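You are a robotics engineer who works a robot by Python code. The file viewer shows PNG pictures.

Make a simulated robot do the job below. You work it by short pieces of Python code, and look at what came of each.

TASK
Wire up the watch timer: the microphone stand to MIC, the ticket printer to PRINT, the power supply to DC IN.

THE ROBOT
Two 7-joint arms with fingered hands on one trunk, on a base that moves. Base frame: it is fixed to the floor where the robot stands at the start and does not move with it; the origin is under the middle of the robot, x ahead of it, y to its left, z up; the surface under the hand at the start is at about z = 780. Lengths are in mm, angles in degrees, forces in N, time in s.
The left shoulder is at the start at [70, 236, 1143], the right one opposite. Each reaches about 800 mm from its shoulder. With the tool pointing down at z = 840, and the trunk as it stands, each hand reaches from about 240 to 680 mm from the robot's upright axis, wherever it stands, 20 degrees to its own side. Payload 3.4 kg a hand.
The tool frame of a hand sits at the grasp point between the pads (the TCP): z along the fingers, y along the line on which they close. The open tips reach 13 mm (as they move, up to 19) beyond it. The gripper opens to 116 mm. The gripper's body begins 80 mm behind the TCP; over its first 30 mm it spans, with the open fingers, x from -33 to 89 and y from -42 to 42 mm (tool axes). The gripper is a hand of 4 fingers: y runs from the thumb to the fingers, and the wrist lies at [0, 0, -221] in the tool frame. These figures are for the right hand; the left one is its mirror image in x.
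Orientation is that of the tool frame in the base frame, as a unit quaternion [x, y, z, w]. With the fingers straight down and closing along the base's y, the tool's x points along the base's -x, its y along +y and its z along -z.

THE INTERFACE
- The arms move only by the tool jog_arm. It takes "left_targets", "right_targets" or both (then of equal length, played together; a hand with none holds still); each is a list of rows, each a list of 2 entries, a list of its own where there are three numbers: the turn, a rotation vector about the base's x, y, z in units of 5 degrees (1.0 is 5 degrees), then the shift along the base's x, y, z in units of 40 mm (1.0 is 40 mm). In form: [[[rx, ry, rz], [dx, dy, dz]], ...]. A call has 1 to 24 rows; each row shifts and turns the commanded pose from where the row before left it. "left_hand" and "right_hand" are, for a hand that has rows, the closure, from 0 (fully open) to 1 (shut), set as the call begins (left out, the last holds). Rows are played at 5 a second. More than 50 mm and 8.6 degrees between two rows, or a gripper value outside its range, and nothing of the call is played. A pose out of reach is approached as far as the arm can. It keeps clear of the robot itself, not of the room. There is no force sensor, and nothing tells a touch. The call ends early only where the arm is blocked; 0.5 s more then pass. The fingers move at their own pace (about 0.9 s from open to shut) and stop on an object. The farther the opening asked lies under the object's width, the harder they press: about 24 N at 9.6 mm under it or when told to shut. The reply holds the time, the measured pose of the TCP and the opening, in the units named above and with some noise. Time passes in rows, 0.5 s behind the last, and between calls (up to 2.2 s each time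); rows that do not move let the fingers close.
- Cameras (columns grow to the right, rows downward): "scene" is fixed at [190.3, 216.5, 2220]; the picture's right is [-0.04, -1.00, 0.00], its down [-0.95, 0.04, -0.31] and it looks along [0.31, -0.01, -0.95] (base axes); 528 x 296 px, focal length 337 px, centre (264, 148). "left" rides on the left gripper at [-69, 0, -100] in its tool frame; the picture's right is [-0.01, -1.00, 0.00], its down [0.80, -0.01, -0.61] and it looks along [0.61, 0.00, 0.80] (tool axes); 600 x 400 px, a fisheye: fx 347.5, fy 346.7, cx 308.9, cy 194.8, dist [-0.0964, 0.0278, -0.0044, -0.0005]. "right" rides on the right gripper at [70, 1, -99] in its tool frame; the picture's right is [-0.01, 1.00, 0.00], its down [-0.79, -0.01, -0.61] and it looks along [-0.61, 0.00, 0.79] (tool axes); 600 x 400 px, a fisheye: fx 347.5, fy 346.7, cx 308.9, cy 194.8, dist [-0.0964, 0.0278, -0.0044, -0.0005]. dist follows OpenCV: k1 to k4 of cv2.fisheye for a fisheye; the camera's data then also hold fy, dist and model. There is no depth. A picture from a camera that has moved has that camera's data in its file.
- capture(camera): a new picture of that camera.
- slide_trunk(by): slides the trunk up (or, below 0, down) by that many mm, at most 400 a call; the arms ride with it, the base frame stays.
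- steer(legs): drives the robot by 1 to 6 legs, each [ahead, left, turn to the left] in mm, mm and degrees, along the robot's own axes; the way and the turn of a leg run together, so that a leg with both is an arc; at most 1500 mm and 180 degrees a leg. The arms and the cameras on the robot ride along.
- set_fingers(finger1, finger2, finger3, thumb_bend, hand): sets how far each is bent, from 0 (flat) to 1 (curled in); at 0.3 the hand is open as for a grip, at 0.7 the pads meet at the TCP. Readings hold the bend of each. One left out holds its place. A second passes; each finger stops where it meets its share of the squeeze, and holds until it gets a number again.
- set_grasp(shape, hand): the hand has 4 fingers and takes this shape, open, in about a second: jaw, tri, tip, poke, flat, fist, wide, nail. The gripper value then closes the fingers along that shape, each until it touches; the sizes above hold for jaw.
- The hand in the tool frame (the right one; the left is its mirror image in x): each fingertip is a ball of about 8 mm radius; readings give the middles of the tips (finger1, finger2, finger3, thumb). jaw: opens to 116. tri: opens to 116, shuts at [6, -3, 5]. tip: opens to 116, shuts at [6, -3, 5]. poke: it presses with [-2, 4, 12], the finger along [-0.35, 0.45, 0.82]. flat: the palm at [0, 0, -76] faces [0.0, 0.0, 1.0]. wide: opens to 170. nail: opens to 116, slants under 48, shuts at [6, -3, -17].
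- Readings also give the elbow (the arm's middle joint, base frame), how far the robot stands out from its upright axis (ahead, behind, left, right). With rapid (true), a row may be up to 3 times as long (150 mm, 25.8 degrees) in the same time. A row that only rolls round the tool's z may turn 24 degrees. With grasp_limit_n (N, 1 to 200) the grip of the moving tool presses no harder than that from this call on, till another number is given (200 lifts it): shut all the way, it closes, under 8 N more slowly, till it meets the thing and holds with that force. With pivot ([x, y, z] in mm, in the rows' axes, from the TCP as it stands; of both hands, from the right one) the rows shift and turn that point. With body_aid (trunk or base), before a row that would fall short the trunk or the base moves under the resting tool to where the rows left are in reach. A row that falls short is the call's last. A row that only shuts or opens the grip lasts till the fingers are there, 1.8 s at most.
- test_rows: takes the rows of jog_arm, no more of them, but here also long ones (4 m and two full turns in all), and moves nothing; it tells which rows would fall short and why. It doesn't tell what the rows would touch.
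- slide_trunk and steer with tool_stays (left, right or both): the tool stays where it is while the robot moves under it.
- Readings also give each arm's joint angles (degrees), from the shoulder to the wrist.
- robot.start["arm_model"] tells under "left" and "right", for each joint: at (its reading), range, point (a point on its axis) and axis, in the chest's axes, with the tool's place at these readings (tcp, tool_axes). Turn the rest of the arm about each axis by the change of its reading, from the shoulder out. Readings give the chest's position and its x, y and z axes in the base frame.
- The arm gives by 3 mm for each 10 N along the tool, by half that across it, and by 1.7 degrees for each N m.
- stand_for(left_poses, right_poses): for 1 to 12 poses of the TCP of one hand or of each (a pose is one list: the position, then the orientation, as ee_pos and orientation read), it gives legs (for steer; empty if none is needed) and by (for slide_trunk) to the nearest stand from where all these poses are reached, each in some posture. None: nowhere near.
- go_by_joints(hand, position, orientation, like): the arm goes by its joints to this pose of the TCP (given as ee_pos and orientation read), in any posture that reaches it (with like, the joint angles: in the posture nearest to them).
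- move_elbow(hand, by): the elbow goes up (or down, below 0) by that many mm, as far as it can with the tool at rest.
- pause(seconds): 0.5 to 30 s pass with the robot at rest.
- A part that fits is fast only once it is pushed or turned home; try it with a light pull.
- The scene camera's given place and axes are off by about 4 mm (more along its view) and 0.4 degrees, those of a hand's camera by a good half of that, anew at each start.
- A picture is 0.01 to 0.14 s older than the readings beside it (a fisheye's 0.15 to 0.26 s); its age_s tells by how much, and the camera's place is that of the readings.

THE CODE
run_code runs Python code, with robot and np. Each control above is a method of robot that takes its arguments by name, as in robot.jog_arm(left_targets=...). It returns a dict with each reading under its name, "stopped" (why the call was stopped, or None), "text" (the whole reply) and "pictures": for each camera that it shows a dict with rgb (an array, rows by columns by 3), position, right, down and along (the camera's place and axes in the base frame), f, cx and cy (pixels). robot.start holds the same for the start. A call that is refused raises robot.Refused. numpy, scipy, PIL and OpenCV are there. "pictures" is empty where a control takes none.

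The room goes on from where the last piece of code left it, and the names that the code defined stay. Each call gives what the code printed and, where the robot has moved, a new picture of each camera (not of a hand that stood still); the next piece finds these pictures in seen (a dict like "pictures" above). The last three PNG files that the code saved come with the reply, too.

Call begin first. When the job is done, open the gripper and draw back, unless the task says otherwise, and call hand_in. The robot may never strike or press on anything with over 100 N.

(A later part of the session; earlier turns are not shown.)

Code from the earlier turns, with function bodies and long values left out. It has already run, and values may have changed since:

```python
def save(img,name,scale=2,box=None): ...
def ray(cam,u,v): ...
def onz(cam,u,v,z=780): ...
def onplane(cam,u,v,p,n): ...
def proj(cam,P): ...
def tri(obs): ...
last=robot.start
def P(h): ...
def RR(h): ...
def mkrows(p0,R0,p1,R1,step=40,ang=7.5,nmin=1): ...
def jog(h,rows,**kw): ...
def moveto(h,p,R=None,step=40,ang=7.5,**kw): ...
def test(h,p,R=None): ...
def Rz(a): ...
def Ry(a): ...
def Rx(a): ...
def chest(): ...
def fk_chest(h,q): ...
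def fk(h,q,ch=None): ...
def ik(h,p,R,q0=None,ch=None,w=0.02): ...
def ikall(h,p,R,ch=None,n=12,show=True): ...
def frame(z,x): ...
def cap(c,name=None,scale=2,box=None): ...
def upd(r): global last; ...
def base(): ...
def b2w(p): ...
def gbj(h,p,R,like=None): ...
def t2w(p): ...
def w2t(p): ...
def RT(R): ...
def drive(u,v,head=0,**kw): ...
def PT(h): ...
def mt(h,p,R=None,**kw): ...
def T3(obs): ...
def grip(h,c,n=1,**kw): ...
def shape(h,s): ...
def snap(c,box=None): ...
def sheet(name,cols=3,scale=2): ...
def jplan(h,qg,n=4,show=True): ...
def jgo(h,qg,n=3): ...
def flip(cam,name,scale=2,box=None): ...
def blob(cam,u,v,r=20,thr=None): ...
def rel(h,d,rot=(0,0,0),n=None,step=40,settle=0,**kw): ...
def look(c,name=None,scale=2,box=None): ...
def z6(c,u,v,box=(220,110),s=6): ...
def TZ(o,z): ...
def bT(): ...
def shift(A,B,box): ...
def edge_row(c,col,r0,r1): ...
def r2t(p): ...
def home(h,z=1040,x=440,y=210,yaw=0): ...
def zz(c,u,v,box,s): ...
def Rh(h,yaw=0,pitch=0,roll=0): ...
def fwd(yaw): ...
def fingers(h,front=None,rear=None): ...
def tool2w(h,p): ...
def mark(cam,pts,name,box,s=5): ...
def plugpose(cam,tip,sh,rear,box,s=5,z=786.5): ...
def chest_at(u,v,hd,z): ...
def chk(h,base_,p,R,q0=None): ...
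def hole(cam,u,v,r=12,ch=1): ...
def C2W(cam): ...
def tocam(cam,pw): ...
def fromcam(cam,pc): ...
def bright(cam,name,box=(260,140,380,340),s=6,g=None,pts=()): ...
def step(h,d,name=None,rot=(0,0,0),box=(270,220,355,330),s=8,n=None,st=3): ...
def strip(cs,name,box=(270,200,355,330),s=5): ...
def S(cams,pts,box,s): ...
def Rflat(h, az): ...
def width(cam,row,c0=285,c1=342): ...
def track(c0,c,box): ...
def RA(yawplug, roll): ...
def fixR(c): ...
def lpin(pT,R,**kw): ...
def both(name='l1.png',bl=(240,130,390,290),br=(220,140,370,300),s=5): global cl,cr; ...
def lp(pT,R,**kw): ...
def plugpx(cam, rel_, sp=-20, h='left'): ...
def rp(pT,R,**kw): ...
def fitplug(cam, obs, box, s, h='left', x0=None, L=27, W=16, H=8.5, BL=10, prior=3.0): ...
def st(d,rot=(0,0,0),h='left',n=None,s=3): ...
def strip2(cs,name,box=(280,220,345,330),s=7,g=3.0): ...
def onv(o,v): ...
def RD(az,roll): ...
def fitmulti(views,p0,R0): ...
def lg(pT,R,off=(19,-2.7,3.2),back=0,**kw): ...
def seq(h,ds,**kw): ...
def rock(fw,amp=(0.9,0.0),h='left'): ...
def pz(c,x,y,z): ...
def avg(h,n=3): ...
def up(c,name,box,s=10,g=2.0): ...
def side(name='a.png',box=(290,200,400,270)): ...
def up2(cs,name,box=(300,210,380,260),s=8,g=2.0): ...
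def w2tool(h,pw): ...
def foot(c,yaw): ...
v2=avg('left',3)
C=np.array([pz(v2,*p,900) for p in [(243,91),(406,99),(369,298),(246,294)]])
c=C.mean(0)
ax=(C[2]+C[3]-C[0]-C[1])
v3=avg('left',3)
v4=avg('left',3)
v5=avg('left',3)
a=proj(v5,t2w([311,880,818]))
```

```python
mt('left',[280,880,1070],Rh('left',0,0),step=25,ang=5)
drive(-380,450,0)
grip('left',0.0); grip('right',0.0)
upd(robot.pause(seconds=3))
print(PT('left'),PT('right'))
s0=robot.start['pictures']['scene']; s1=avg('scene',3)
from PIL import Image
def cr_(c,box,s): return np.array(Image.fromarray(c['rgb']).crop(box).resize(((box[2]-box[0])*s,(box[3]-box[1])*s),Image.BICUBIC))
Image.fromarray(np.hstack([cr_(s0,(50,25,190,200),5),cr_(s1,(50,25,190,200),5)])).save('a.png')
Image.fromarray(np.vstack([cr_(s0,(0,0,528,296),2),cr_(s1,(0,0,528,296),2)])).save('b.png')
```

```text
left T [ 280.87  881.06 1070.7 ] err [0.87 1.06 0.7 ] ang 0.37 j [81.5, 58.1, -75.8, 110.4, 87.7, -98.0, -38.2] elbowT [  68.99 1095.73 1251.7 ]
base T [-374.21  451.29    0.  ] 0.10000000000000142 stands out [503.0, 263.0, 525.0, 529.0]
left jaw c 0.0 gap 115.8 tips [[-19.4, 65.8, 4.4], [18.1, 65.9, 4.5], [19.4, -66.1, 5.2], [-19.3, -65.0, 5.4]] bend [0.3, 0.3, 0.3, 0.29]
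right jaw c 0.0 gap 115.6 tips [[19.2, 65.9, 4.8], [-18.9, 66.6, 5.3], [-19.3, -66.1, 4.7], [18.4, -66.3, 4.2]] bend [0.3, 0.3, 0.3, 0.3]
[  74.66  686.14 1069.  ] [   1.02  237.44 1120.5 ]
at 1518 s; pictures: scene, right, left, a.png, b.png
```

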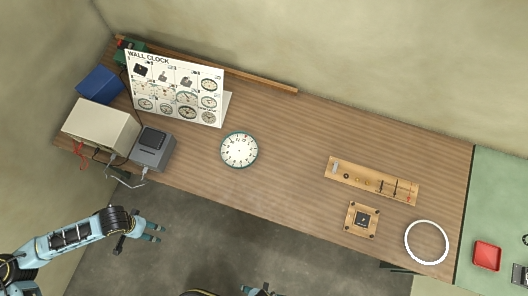

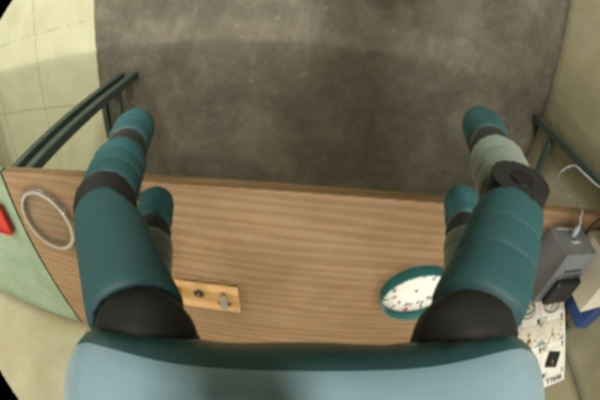

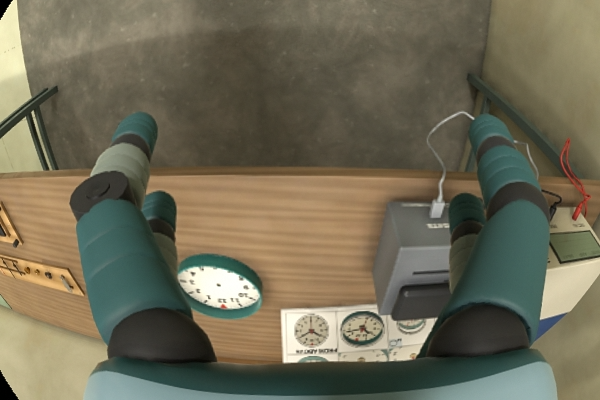

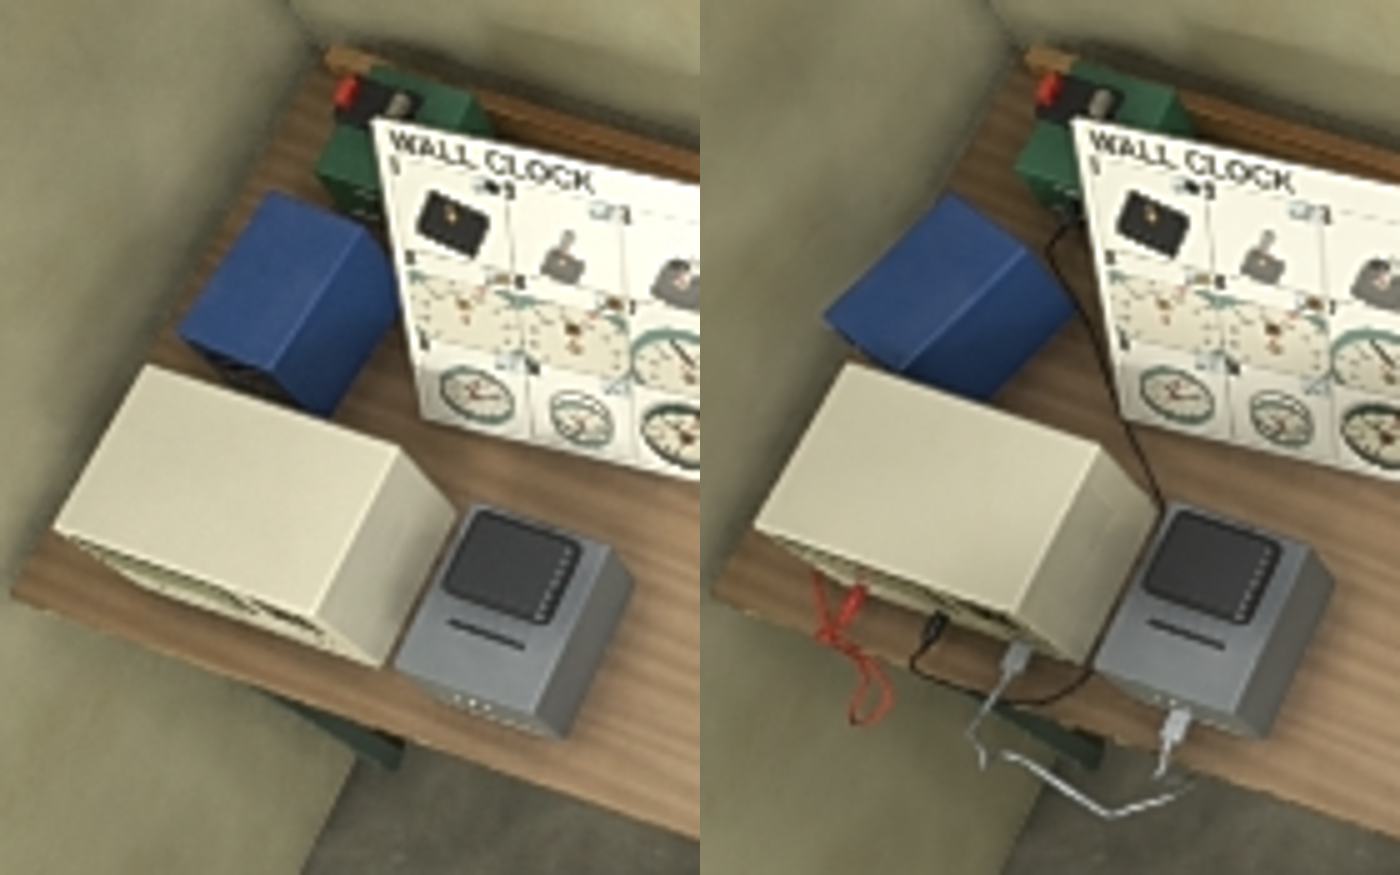

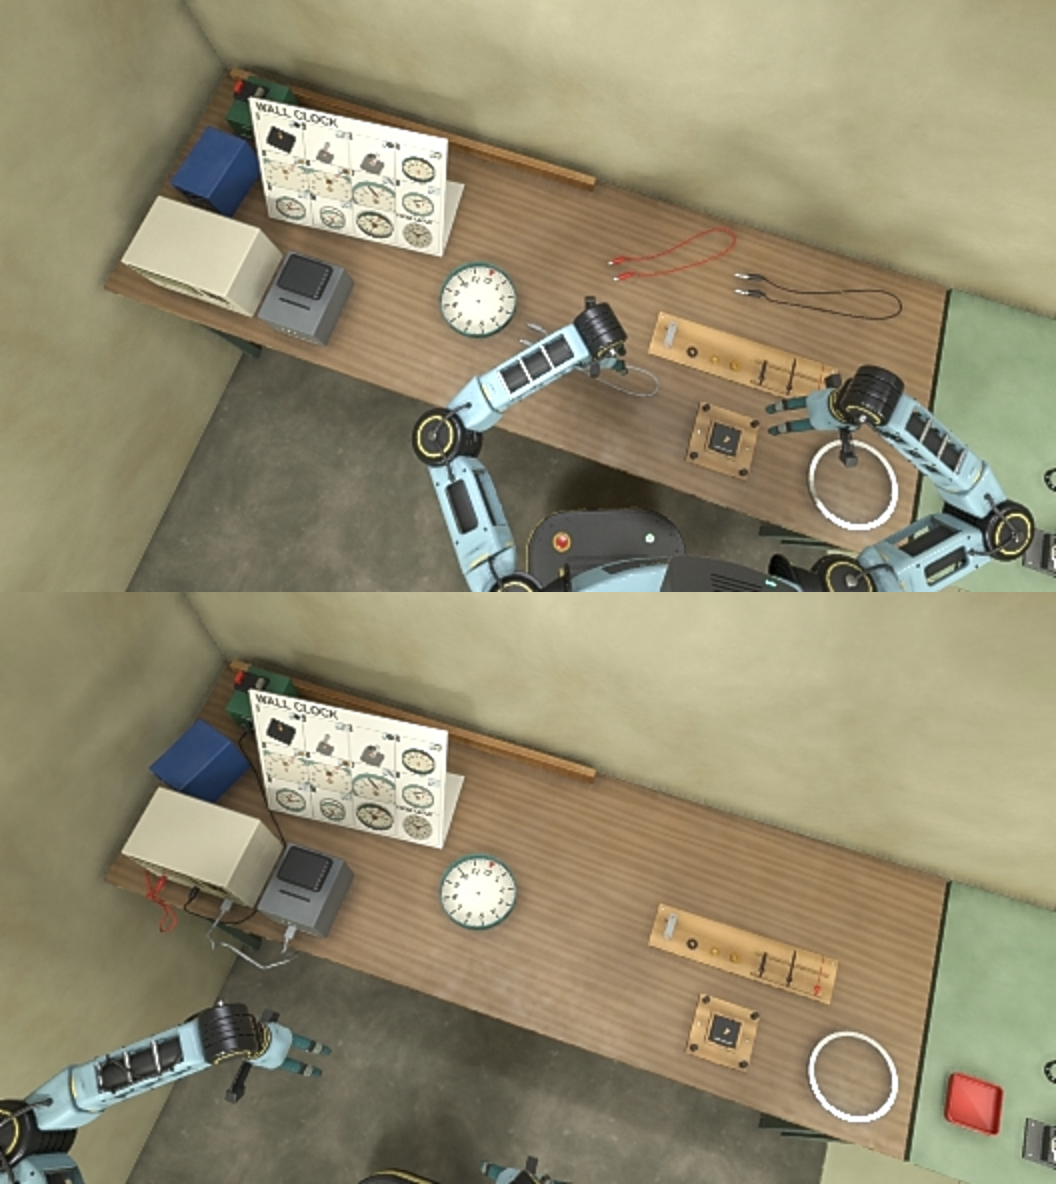

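```python
for nm,cam,pp in [('start',s0,[(178,333),(270,372),(363,226),(272,189)]),('now',s1,[(122,317),(197,372),(328,246),(250,192)])]:
    C=np.array([pz(cam,50+x/5,25+y/5,900) for x,y in pp]); ax=C[2]+C[3]-C[0]-C[1]
    print(nm,C.round(0).tolist(),C.mean(0).round(1),np.degrees(np.arctan2(ax[1],ax[0])).round(1))
    globals()['C_'+nm]=C.mean(0)
print(np.linalg.norm(C_now-C_start))
```

```text
start [[520.0, 1229.0, 900.0], [511.0, 1136.0, 900.0], [668.0, 1122.0, 900.0], [676.0, 1217.0, 900.0]] [ 593.7 1176.1  900. ] -4.6
now [[519.0, 1283.0, 900.0], [491.0, 1196.0, 900.0], [639.0, 1143.0, 900.0], [667.0, 1235.0, 900.0]] [ 579.1 1214.2  900. ] -18.8
40.7824308809289
at 1518 s; pictures: none, as the robot has not moved
```

Request:
hand_in()

```text
Handed in.
```

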